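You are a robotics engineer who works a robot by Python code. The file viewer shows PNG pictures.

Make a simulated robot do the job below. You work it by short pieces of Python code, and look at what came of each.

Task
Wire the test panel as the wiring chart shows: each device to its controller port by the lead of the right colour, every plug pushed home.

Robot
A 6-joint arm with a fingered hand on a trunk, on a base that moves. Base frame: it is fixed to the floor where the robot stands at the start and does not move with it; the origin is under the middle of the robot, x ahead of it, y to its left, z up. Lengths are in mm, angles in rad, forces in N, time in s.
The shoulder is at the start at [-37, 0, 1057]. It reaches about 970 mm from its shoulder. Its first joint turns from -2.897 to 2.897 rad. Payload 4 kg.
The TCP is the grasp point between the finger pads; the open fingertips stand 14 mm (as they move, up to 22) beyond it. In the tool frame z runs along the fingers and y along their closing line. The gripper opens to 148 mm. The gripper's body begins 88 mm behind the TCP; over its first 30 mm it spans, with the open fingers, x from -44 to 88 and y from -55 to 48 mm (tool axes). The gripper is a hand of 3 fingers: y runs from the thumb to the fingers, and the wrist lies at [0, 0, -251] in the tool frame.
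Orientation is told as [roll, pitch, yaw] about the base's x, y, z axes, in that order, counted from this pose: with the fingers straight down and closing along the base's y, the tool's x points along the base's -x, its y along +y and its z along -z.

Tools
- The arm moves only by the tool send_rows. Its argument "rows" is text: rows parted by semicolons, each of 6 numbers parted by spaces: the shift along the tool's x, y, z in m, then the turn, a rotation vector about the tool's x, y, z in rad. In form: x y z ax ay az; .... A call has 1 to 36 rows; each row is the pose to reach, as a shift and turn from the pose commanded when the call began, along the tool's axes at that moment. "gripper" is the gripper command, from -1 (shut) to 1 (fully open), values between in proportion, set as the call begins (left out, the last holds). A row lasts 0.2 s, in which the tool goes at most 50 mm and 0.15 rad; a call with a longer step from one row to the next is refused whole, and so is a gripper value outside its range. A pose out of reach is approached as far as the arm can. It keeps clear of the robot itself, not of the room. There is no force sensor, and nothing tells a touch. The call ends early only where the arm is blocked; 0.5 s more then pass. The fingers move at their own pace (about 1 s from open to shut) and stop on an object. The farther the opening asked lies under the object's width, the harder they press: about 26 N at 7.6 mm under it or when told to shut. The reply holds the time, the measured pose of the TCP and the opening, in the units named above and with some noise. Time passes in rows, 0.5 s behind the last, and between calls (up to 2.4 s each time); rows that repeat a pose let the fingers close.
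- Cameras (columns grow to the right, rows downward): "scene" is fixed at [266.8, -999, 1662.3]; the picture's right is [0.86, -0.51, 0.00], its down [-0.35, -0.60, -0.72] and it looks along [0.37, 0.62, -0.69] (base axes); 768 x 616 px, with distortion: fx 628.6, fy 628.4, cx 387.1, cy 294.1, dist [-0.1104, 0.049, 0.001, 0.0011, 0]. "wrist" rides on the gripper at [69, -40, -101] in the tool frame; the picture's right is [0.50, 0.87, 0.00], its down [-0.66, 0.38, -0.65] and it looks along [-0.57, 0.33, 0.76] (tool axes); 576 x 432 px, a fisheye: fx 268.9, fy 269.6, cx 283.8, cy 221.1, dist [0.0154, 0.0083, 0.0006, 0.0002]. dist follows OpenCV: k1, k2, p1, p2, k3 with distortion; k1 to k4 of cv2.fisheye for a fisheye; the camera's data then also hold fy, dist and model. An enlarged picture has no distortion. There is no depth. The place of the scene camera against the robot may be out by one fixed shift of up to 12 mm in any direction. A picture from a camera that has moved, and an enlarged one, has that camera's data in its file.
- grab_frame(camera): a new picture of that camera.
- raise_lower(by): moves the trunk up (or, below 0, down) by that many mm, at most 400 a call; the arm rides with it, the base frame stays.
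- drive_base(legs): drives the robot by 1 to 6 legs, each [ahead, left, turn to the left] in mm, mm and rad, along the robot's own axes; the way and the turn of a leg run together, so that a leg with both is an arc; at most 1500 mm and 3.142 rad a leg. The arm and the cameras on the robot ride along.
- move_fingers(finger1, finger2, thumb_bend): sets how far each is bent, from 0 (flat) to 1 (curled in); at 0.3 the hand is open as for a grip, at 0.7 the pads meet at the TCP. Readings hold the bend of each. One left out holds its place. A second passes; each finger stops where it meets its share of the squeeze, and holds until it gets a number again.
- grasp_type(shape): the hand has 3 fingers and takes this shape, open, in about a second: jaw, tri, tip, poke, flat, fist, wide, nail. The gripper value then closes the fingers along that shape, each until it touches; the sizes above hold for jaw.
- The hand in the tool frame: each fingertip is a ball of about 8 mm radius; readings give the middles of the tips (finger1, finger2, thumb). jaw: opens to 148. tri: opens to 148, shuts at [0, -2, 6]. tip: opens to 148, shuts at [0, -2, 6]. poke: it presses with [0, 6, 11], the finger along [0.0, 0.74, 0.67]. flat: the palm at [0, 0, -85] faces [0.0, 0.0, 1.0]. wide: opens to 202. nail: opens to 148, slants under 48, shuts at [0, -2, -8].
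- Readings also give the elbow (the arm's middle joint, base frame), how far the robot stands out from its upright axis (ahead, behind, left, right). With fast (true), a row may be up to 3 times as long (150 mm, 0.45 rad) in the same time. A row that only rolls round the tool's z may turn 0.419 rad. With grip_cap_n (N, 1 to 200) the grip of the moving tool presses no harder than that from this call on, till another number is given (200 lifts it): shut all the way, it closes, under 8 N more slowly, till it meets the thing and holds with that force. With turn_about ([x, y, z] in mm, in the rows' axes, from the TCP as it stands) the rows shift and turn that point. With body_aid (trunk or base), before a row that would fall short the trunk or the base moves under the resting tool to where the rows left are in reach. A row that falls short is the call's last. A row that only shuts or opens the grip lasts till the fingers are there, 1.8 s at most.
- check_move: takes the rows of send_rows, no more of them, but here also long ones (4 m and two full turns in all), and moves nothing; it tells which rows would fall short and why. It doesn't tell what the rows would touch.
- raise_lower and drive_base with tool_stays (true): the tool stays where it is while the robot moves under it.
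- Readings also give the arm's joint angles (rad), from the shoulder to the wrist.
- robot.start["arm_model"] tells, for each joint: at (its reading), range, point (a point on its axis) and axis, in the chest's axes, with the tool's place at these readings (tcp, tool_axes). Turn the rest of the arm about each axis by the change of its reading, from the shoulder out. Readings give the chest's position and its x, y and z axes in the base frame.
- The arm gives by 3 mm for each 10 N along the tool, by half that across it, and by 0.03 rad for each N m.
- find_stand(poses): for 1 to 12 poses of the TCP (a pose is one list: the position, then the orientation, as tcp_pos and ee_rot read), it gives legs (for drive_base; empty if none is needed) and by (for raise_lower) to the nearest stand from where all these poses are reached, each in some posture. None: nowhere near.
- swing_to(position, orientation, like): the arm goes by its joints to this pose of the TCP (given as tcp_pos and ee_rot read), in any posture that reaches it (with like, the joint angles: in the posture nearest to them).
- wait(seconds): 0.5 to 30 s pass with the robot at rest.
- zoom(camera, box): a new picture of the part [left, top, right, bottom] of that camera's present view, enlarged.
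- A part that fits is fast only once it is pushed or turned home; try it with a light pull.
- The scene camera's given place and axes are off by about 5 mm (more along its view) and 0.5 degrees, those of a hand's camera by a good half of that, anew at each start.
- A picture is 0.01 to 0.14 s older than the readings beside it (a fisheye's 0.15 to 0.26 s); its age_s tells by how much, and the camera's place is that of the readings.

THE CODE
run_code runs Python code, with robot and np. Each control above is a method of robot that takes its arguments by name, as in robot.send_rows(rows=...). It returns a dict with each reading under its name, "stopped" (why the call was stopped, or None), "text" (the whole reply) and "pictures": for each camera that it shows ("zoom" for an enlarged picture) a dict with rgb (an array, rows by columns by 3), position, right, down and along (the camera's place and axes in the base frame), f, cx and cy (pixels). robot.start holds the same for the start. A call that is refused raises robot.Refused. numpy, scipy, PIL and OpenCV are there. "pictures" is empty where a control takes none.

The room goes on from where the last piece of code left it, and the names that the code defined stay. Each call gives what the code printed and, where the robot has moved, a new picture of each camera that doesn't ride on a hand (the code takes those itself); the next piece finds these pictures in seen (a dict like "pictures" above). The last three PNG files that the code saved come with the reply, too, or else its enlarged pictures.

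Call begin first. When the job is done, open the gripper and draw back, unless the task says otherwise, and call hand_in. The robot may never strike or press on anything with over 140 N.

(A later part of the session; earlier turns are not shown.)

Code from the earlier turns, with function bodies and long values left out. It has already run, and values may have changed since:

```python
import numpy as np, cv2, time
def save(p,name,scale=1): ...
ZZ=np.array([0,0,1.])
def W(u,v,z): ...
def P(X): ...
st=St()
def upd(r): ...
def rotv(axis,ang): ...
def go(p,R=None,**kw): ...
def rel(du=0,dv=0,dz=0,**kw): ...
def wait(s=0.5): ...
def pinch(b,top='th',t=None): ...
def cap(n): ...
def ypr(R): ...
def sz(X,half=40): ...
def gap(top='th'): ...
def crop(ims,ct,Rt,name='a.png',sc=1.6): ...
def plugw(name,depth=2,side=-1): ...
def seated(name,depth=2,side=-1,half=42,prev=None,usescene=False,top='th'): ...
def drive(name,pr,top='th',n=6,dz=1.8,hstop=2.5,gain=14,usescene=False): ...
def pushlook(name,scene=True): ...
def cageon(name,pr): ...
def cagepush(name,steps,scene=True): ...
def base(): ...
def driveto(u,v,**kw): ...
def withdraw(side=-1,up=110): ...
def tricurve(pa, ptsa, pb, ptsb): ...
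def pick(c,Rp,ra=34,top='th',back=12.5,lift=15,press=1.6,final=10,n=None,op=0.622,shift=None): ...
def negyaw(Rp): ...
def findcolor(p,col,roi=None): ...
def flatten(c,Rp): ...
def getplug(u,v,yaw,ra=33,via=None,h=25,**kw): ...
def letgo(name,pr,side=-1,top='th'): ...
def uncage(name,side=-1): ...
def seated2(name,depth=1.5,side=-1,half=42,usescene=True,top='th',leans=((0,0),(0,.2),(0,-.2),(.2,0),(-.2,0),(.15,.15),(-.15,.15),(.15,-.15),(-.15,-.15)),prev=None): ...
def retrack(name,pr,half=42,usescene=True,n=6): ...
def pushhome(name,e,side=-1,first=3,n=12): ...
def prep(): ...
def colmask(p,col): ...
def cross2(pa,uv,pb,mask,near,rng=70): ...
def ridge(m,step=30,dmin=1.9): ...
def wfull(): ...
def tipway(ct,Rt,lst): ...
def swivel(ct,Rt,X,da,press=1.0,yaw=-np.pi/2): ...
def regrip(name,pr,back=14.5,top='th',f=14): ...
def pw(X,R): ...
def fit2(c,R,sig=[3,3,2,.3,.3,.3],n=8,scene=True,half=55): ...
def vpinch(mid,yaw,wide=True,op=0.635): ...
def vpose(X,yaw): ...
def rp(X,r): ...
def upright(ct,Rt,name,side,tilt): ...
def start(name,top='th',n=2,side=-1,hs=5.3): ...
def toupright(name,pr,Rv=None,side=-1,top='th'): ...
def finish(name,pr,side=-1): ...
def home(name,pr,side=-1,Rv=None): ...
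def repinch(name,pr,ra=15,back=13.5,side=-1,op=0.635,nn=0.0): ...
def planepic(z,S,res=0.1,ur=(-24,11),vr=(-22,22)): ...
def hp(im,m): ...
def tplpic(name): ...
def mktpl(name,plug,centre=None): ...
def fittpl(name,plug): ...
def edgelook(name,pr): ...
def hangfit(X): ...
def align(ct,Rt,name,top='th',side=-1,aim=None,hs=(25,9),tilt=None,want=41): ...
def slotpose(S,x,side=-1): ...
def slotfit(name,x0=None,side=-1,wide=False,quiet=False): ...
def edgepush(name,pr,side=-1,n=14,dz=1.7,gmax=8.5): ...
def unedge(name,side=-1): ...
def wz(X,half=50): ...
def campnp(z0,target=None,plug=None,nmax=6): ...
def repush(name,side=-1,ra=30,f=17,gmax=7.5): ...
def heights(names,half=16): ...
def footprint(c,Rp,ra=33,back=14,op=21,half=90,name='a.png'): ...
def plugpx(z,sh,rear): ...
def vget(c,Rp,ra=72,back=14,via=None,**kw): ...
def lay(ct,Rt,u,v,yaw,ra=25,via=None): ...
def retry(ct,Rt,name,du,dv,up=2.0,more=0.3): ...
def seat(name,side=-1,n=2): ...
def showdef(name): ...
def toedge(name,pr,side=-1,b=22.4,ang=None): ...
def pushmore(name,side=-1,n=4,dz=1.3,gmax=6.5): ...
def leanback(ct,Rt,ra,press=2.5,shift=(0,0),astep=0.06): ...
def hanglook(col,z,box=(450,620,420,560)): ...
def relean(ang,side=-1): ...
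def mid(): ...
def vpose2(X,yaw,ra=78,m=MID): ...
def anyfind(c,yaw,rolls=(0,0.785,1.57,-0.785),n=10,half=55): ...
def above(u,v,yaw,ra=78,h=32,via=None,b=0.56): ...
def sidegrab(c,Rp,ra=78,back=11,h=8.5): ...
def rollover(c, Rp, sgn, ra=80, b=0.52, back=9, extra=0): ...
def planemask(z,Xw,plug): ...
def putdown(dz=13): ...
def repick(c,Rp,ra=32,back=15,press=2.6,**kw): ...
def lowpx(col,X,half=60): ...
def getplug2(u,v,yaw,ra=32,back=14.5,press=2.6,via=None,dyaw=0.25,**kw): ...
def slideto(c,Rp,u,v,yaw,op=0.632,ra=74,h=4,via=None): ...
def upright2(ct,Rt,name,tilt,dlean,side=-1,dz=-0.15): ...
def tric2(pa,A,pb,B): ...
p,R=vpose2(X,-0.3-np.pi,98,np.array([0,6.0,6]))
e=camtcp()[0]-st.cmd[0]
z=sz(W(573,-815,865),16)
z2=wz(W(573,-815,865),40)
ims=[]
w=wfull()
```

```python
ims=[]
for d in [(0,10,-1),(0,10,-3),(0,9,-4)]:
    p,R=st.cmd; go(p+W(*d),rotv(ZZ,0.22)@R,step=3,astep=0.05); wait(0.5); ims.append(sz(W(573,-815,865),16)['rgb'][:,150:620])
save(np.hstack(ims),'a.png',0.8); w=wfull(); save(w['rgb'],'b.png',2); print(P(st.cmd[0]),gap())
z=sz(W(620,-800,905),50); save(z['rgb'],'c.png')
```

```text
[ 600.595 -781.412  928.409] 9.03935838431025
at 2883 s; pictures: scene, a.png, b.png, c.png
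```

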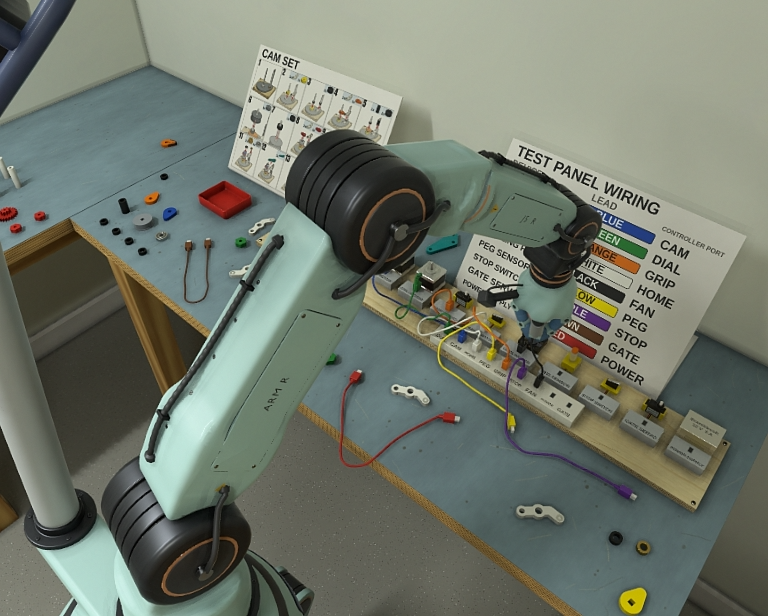

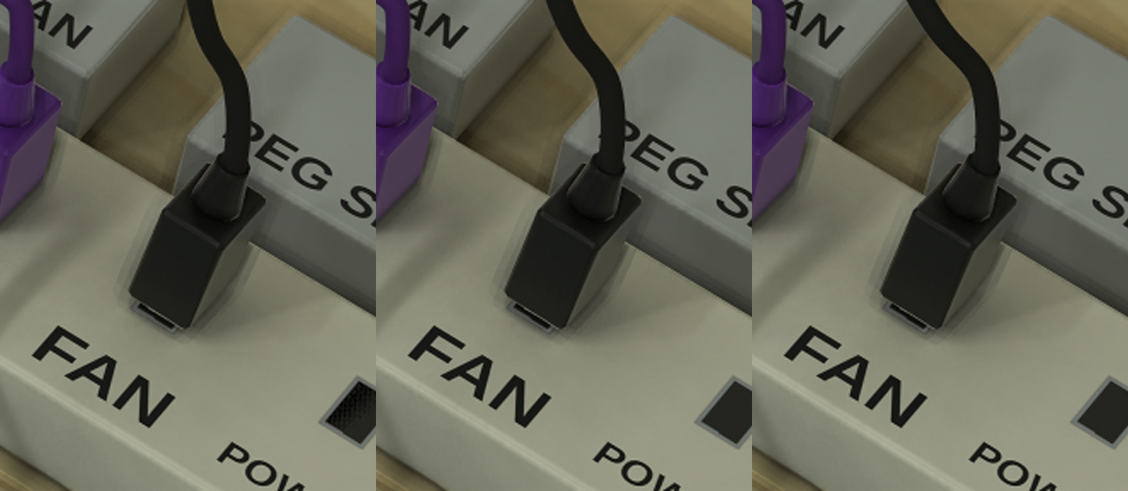

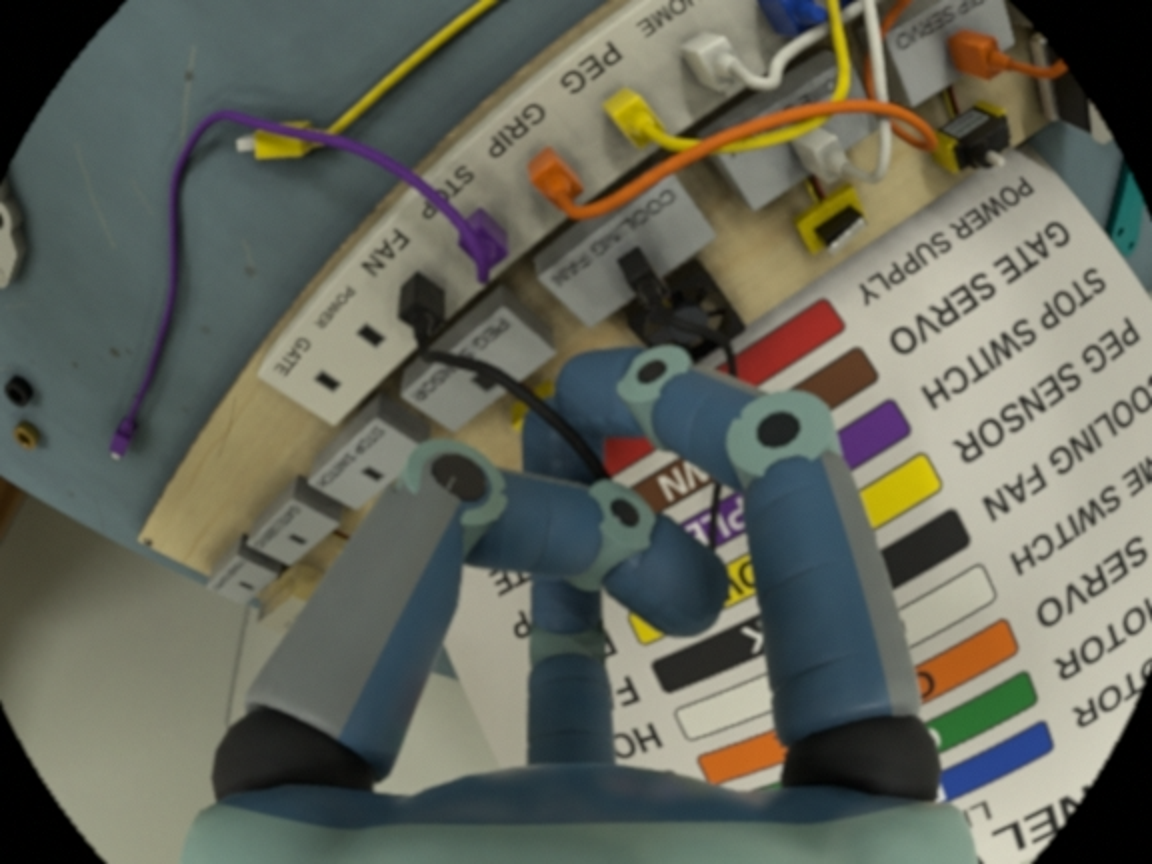

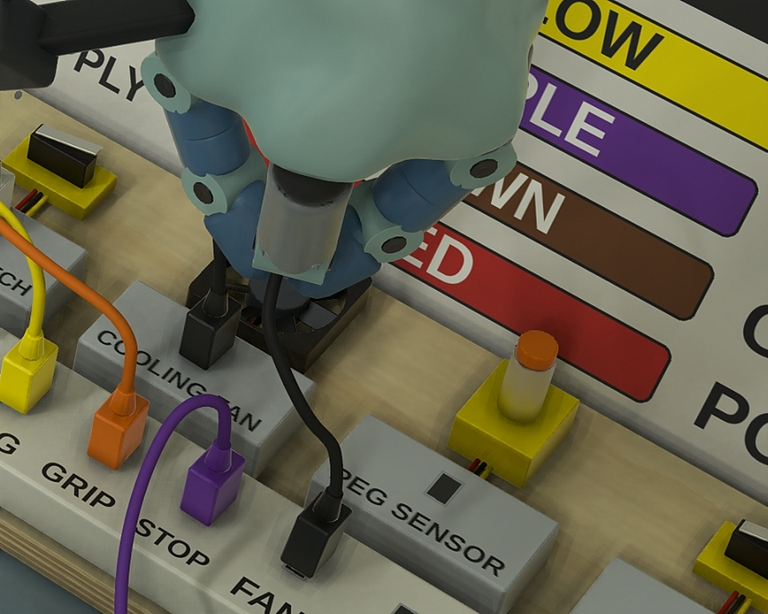

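```python
ims=[]
rel(2,6,-4,step=3); wait(0.5); ims.append(sz(W(573,-815,865),16)['rgb'][:,150:620])
for b in (0.68,0.62):
    pinch(b); wait(0.5); ims.append(sz(W(573,-815,865),16)['rgb'][:,150:620])
save(np.hstack(ims),'a.png',0.8); w=wfull(); save(w['rgb'],'b.png',2); print(P(st.cmd[0]),gap())
z=sz(W(620,-800,905),50); save(z['rgb'],'c.png')
```

```text
[ 602.595 -775.412  924.409] 37.11845901973841
at 2888 s; pictures: scene, a.png, b.png, c.png
```

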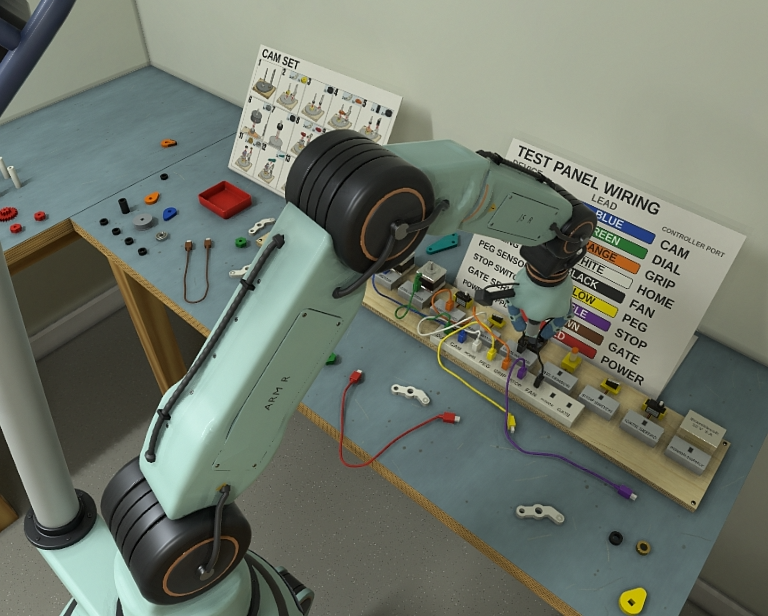

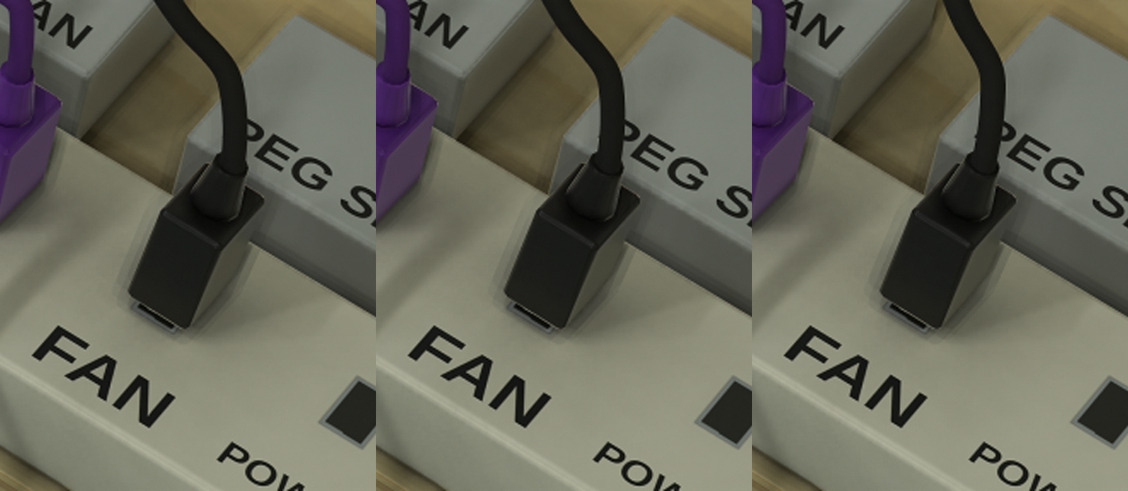

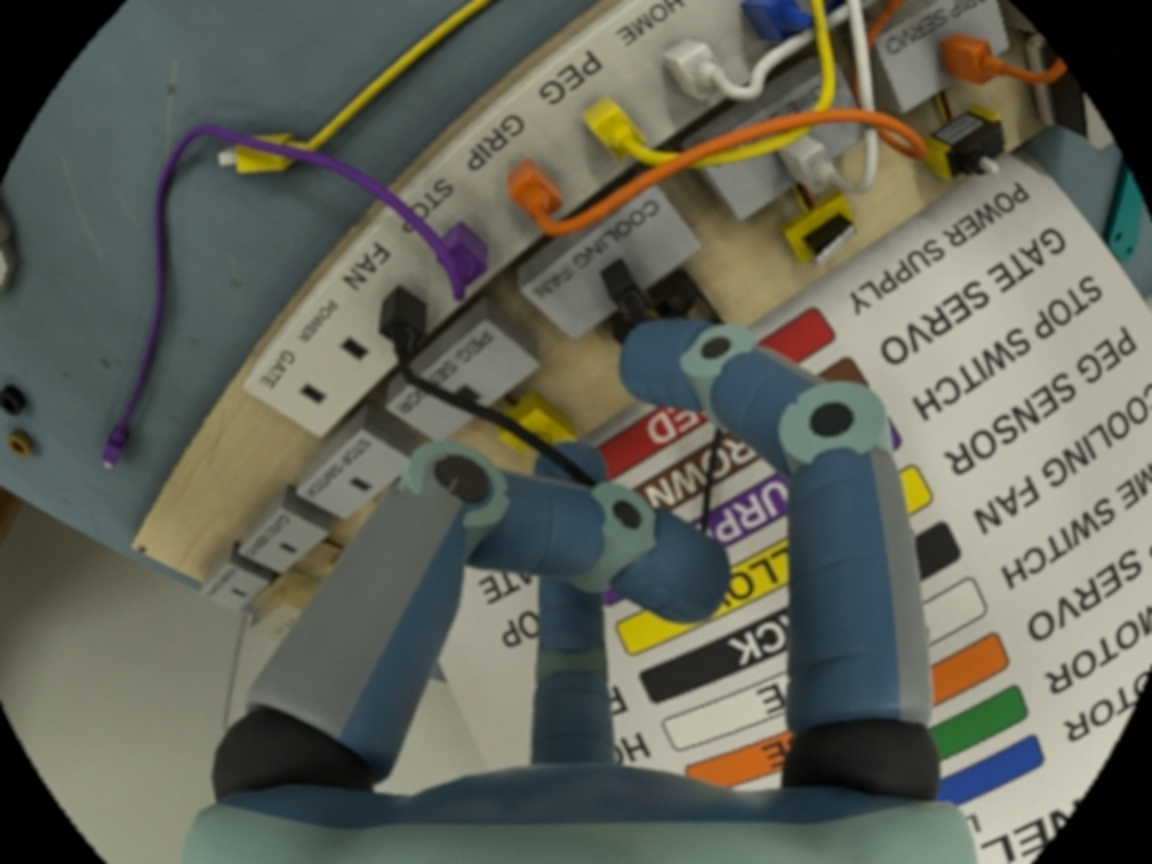

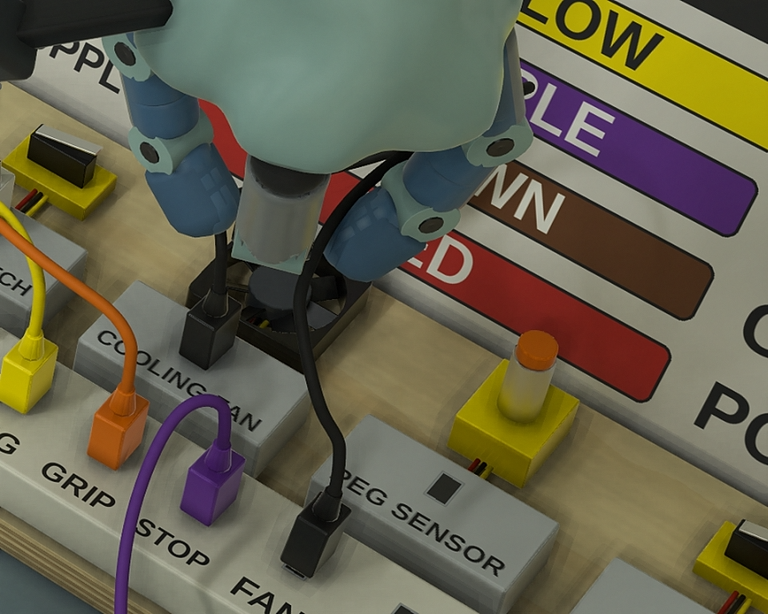

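```python
ims=[]
for b in (0.56,0.5):
    pinch(b); wait(0.5); ims.append(sz(W(573,-815,865),16)['rgb'][:,150:620])
save(np.hstack(ims),'a.png',0.8); w=wfull(); save(w['rgb'],'b.png',2); print(P(st.cmd[0]),gap())
z=sz(W(620,-800,905),50); save(z['rgb'],'c.png')
```

```text
[ 602.595 -775.412  924.409] 77.50322573932004
at 2892 s; pictures: scene, a.png, b.png, c.png
```

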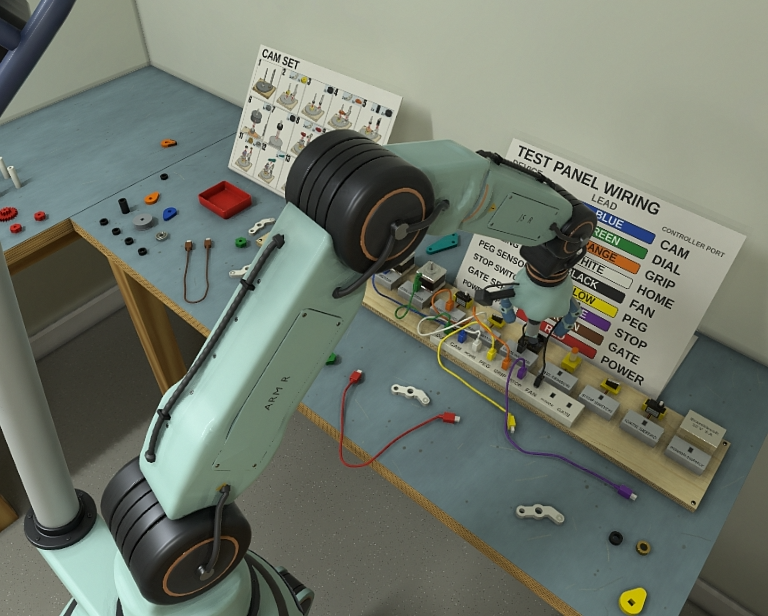

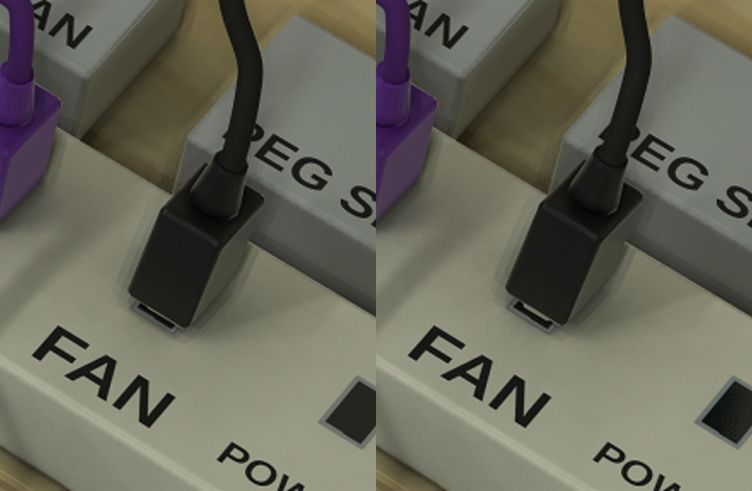

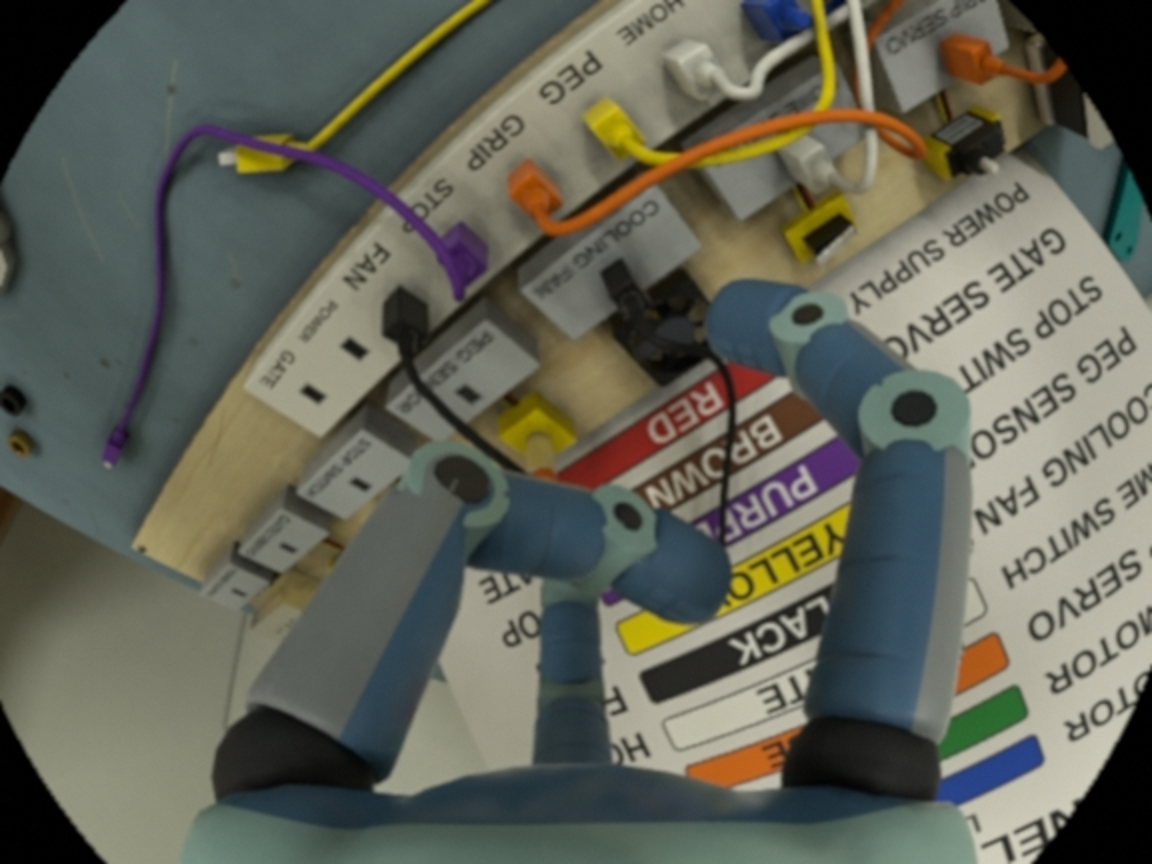

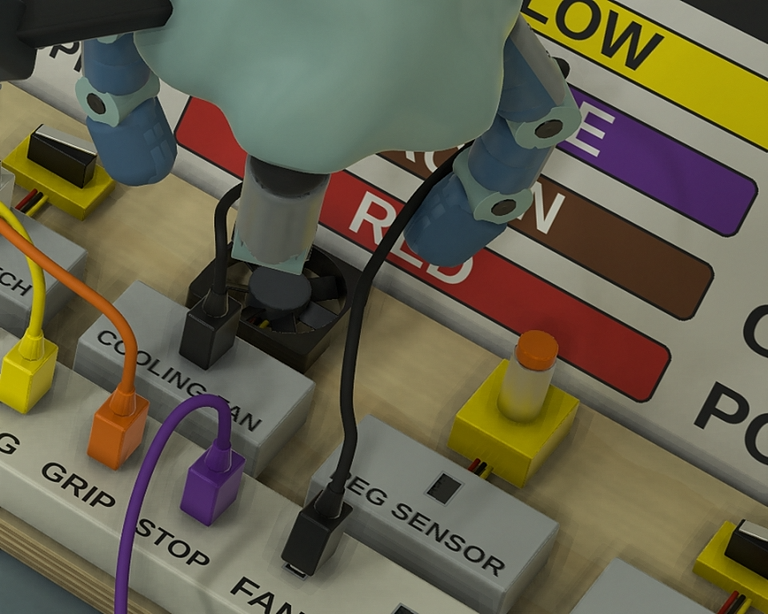

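```python
ims=[]
pinch(0.58); wait(0.5)
tips=lambda: [P(st.cmd[0]+st.cmd[1]@np.array(t)).round(0) for t in st.r['fingertips']]
print(tips()); ims.append(sz(W(573,-815,865),16)['rgb'][:,150:620])
for d in [(3,-4,-10),(3,-6,-10)]:
    rel(*d,step=3); wait(0.5); ims.append(sz(W(573,-815,865),16)['rgb'][:,150:620])
print(tips())
save(np.hstack(ims),'a.png',0.8); w=wfull(); save(w['rgb'],'b.png',2); print(P(st.cmd[0]),gap())
z=sz(W(620,-800,905),50); save(z['rgb'],'c.png')
```

```text
[array([ 608., -744.,  921.]), array([ 629., -796.,  921.]), array([ 624., -767.,  968.])]
[array([ 614., -754.,  901.]), array([ 635., -806.,  901.]), array([ 630., -777.,  948.])]
[ 608.595 -785.412  904.409] 56.11158525652256
at 2897 s; pictures: scene, a.png, b.png, c.png
```

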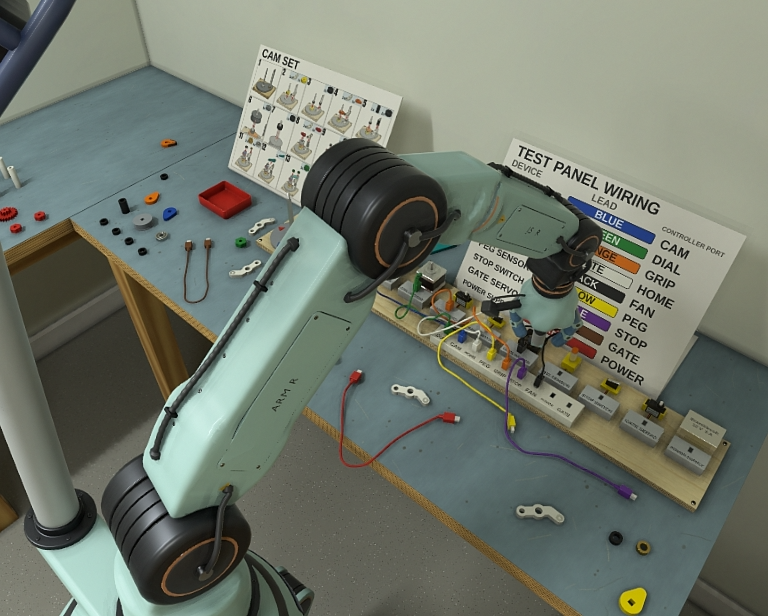

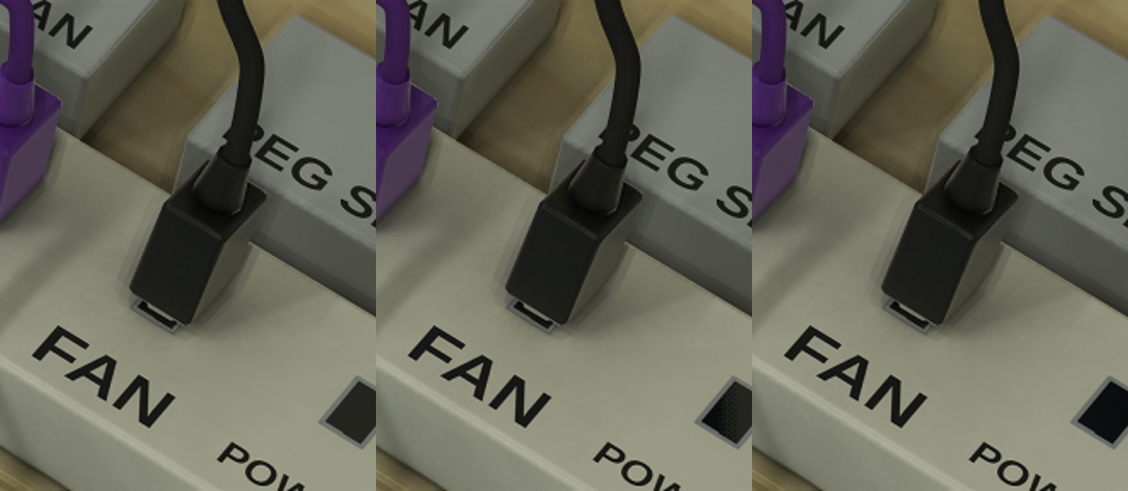

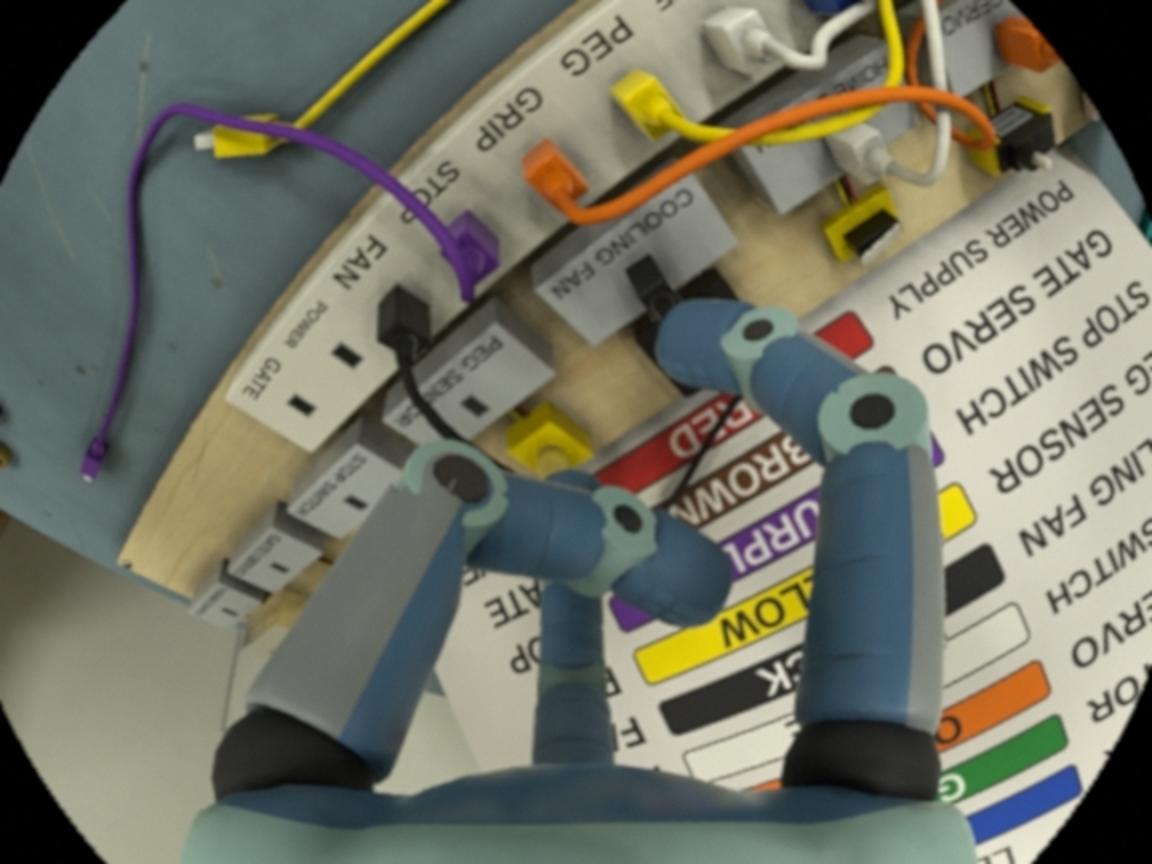

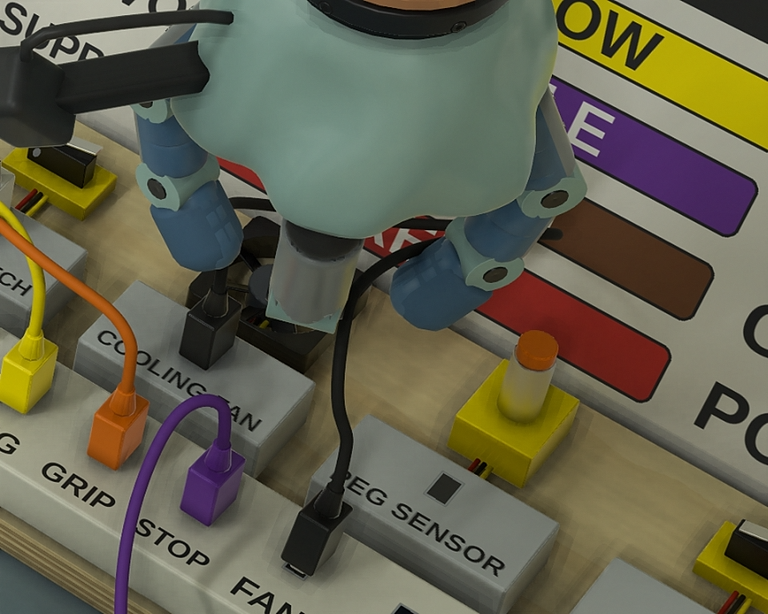

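```python
ims=[]
upd(robot.move_fingers(finger1=0.68)); print(tips())
for d in [(1,-1,-10),(0,-1,-9)]:
    rel(*d,step=3); wait(0.5); ims.append(sz(W(573,-815,865),16)['rgb'][:,150:620])
print(tips())
save(np.hstack(ims),'a.png',0.8); w=wfull(); save(w['rgb'],'b.png',2); print(P(st.cmd[0]),gap())
z=sz(W(620,-800,895),50); save(z['rgb'],'c.png')
```

```text
[array([ 614., -759.,  898.]), array([ 635., -806.,  901.]), array([ 630., -777.,  948.])]
[array([ 613., -776.,  880.]), array([ 636., -808.,  882.]), array([ 631., -779.,  929.])]
[ 609.595 -787.412  885.409] 38.90758280849634
at 2902 s; pictures: scene, a.png, b.png, c.png
```

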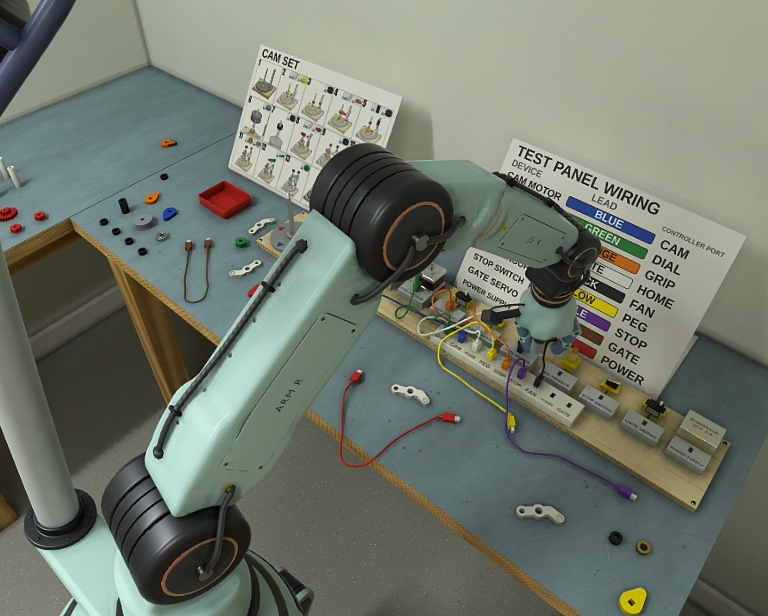

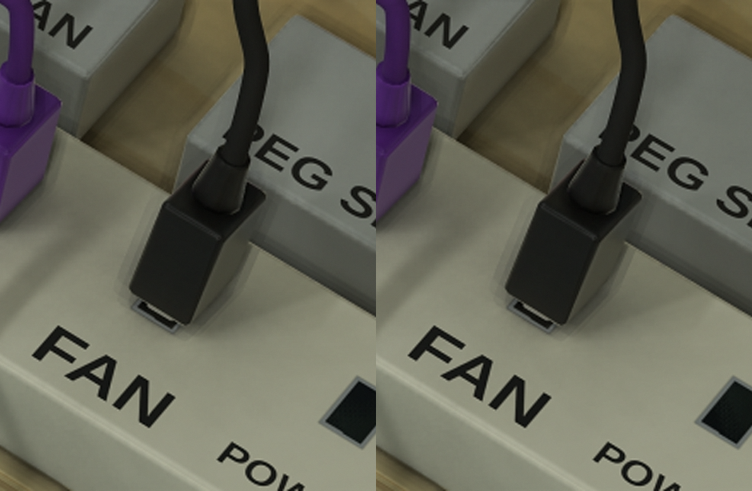

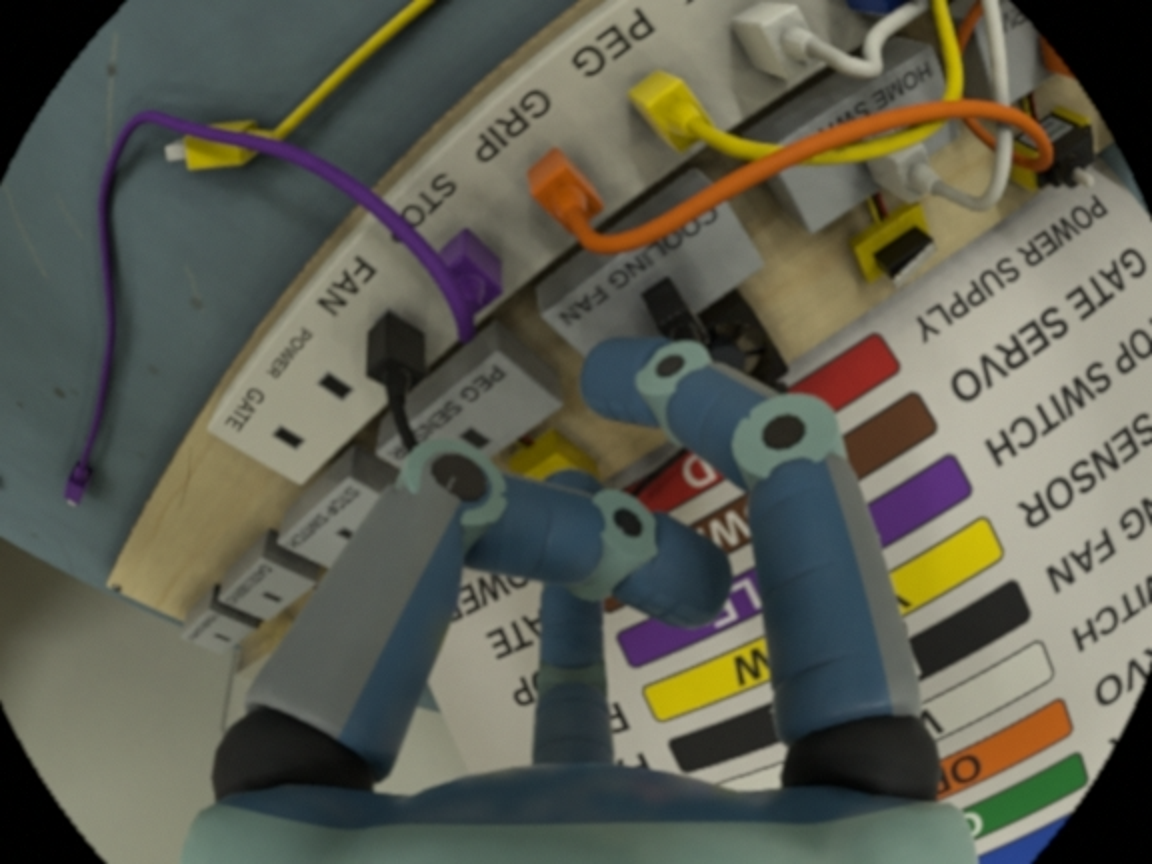

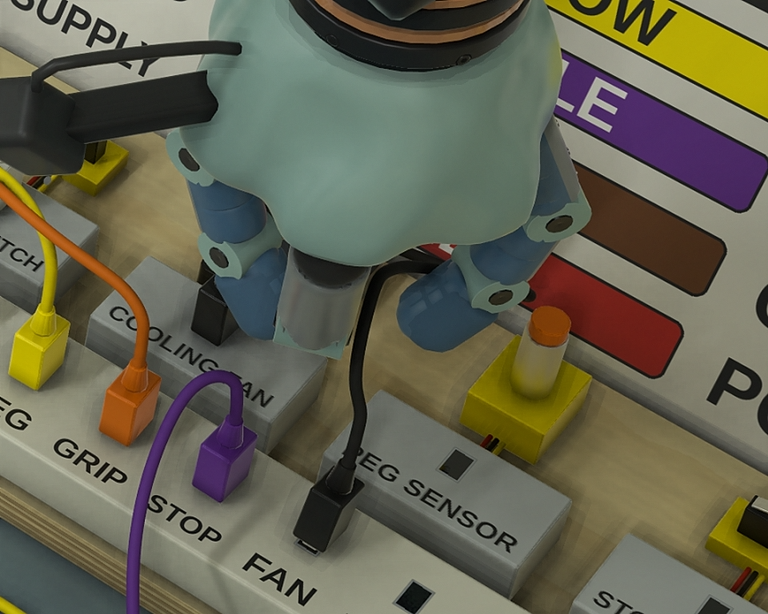

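```python
ims=[]; im2=[]; cap(20)
for d,b in [((-3,-1,7),0.52),((-4,-2,9),0.44),((-4,-2,10),0.36)]:
    rel(*d,step=3); upd(robot.move_fingers(finger2=b)); wait(0.5); print(tips()); ims.append(sz(W(573,-815,865),16)['rgb'][:,150:620]); im2.append(sz(W(625,-815,895),42)['rgb'])
save(np.hstack(ims),'a.png',0.8); w=wfull(); save(w['rgb'],'b.png',2); print(P(st.cmd[0]),gap())
save(np.hstack(im2),'c.png',0.6)
```

```text
[array([ 610., -777.,  887.]), array([ 639., -815.,  889.]), array([ 628., -780.,  936.])]
[array([ 606., -779.,  896.]), array([ 647., -825.,  899.]), array([ 624., -782.,  945.])]
[array([ 602., -781.,  906.]), array([ 654., -838.,  910.]), array([ 620., -784.,  955.])]
[ 598.595 -792.412  911.409] 77.30627400153237
at 2910 s; pictures: scene, a.png, b.png, c.png
```

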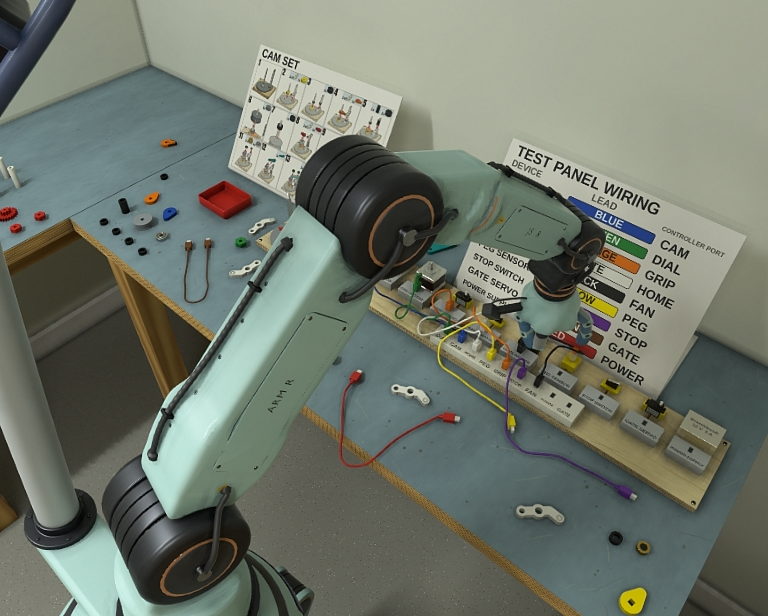

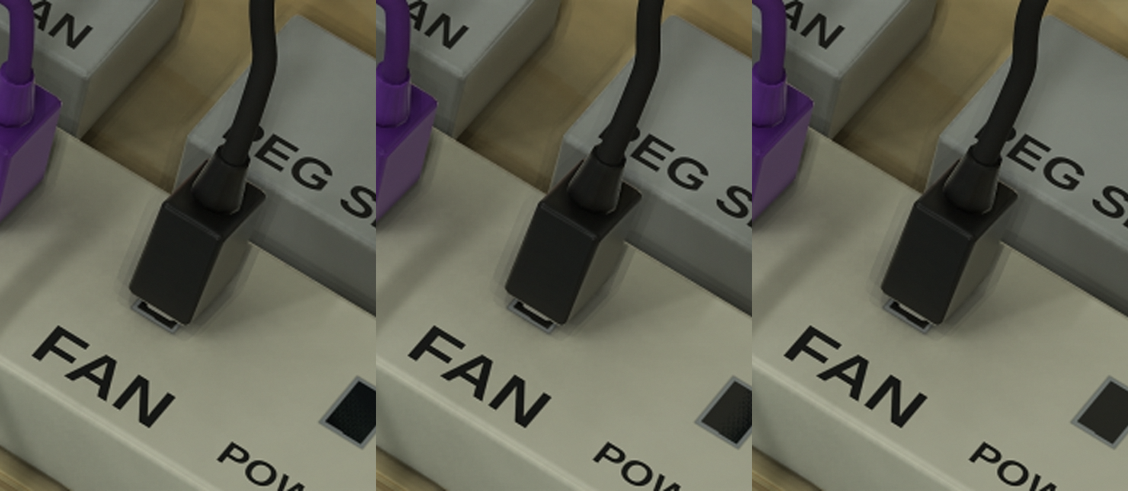

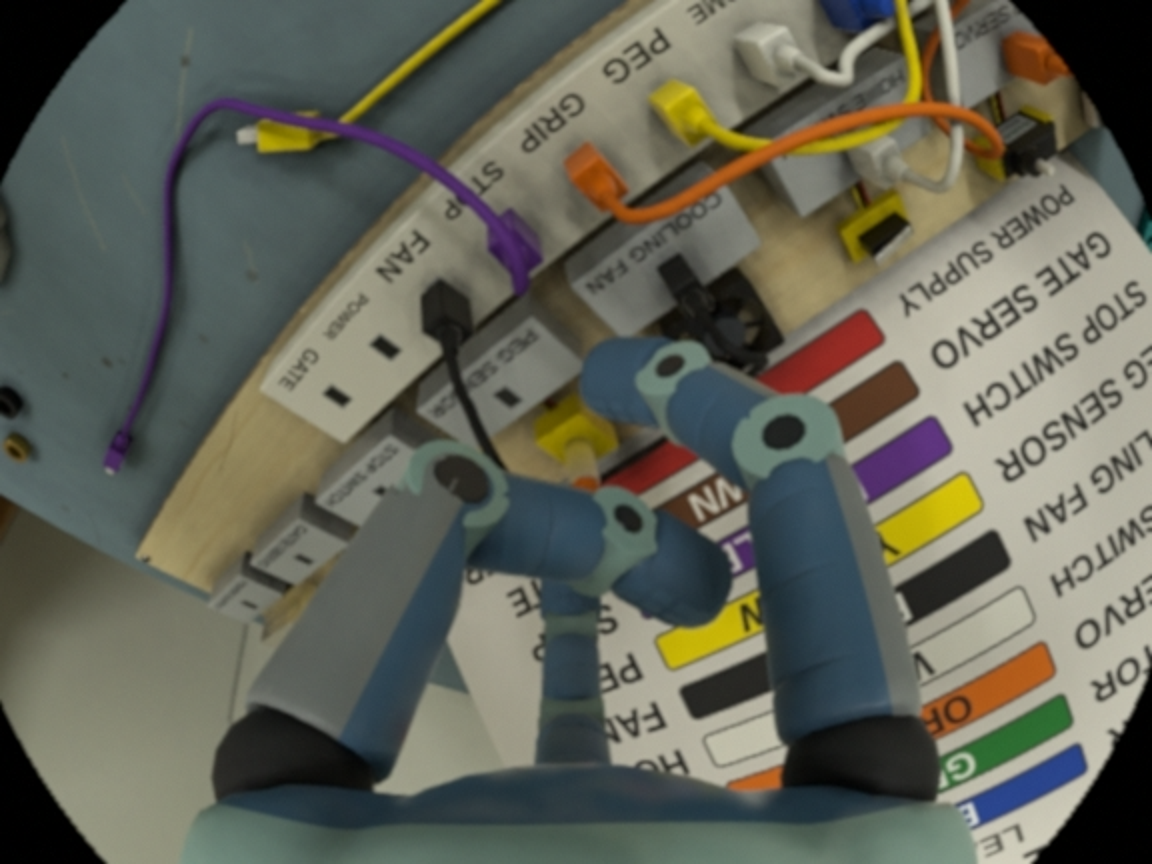

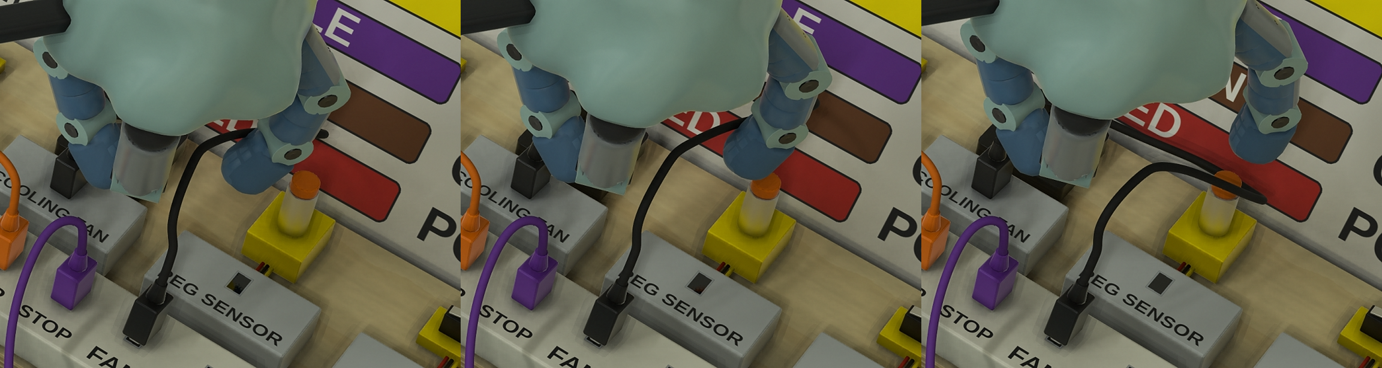

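```python
rel(-3,0,25,step=6); rel(-15,10,60,step=20,free=True); pinch(0.6)
w=wfull(); save(w['rgb'],'b.png',2); z=sz(W(615,-815,885),42); save(z['rgb'],'c.png')
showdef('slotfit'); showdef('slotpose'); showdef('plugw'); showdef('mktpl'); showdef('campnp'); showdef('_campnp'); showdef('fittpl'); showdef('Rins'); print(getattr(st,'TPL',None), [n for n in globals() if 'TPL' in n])
```

```text
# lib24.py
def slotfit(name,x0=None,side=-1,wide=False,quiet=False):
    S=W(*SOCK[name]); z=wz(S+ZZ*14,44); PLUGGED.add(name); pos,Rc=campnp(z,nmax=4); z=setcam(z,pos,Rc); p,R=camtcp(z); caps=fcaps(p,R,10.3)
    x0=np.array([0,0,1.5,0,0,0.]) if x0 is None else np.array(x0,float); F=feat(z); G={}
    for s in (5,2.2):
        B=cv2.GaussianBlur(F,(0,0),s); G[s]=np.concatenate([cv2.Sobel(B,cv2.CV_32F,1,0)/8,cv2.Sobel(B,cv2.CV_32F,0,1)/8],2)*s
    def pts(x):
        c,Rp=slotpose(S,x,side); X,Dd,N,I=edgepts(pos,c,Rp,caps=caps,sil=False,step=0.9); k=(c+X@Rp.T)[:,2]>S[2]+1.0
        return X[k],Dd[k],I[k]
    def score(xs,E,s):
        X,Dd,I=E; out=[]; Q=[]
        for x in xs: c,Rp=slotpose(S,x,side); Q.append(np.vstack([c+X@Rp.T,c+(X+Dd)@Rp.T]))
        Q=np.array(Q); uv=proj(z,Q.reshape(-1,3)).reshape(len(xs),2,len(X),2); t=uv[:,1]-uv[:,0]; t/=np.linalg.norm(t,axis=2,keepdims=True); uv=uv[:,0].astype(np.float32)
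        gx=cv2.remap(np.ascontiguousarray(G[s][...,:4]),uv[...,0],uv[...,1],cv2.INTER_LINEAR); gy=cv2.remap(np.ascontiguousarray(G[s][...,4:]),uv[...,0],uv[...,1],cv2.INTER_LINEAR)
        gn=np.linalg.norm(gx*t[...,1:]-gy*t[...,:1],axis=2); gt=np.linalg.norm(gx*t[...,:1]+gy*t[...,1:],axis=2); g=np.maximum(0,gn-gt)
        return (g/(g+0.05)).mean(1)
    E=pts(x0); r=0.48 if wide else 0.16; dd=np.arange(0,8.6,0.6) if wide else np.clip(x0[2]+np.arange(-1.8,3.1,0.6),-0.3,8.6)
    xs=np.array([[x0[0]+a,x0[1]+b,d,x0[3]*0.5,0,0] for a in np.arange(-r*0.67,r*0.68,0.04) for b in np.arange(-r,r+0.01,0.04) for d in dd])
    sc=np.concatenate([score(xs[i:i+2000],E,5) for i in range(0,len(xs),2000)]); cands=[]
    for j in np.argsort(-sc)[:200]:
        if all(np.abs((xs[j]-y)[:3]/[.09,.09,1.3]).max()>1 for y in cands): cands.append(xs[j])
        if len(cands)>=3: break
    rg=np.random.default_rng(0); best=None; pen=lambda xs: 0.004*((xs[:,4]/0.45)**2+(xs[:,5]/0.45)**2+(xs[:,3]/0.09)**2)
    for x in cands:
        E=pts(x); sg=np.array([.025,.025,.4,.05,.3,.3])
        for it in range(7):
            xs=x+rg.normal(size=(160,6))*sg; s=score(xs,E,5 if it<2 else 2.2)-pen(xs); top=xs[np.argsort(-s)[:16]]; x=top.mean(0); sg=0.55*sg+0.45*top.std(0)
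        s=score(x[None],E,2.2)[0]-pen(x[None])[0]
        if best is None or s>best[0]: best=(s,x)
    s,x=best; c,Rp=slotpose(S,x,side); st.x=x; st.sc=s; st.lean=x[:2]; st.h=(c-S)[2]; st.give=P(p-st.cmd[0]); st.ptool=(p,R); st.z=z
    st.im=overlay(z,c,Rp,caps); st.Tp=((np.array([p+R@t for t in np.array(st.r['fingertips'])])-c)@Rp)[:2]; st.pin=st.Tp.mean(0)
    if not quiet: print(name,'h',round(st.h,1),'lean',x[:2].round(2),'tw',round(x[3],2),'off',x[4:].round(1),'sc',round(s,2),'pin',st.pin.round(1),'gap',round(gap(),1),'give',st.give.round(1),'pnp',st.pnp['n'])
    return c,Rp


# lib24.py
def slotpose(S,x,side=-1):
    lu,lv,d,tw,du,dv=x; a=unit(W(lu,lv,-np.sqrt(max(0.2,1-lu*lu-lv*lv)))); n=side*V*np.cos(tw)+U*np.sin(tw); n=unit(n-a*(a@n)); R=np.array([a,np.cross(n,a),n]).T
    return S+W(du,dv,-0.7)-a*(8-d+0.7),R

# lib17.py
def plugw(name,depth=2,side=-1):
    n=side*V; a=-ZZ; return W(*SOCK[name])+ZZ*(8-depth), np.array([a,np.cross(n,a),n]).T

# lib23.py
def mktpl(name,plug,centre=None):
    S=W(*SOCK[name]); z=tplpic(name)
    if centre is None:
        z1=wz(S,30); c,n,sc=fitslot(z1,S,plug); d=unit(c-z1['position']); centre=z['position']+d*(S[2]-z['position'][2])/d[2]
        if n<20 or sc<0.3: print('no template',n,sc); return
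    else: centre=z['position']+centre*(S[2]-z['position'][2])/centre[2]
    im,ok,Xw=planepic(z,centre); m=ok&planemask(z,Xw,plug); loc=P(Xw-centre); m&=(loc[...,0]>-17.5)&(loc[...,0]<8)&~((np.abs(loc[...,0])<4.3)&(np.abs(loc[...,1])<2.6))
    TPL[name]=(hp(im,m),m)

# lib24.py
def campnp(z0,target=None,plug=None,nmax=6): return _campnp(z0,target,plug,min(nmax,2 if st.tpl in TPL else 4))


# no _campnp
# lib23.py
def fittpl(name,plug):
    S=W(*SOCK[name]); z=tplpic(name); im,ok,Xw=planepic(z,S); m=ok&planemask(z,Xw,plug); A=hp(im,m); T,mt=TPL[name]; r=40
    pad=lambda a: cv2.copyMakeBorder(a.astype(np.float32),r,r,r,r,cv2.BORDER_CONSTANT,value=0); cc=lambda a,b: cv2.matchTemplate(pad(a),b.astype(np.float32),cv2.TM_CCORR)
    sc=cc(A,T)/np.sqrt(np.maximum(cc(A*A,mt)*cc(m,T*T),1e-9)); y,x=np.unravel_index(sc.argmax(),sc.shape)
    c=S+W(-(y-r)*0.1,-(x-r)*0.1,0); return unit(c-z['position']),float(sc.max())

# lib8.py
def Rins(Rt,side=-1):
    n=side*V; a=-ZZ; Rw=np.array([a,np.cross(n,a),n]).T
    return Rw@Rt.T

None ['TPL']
at 2914 s; pictures: scene, b.png, c.png
```

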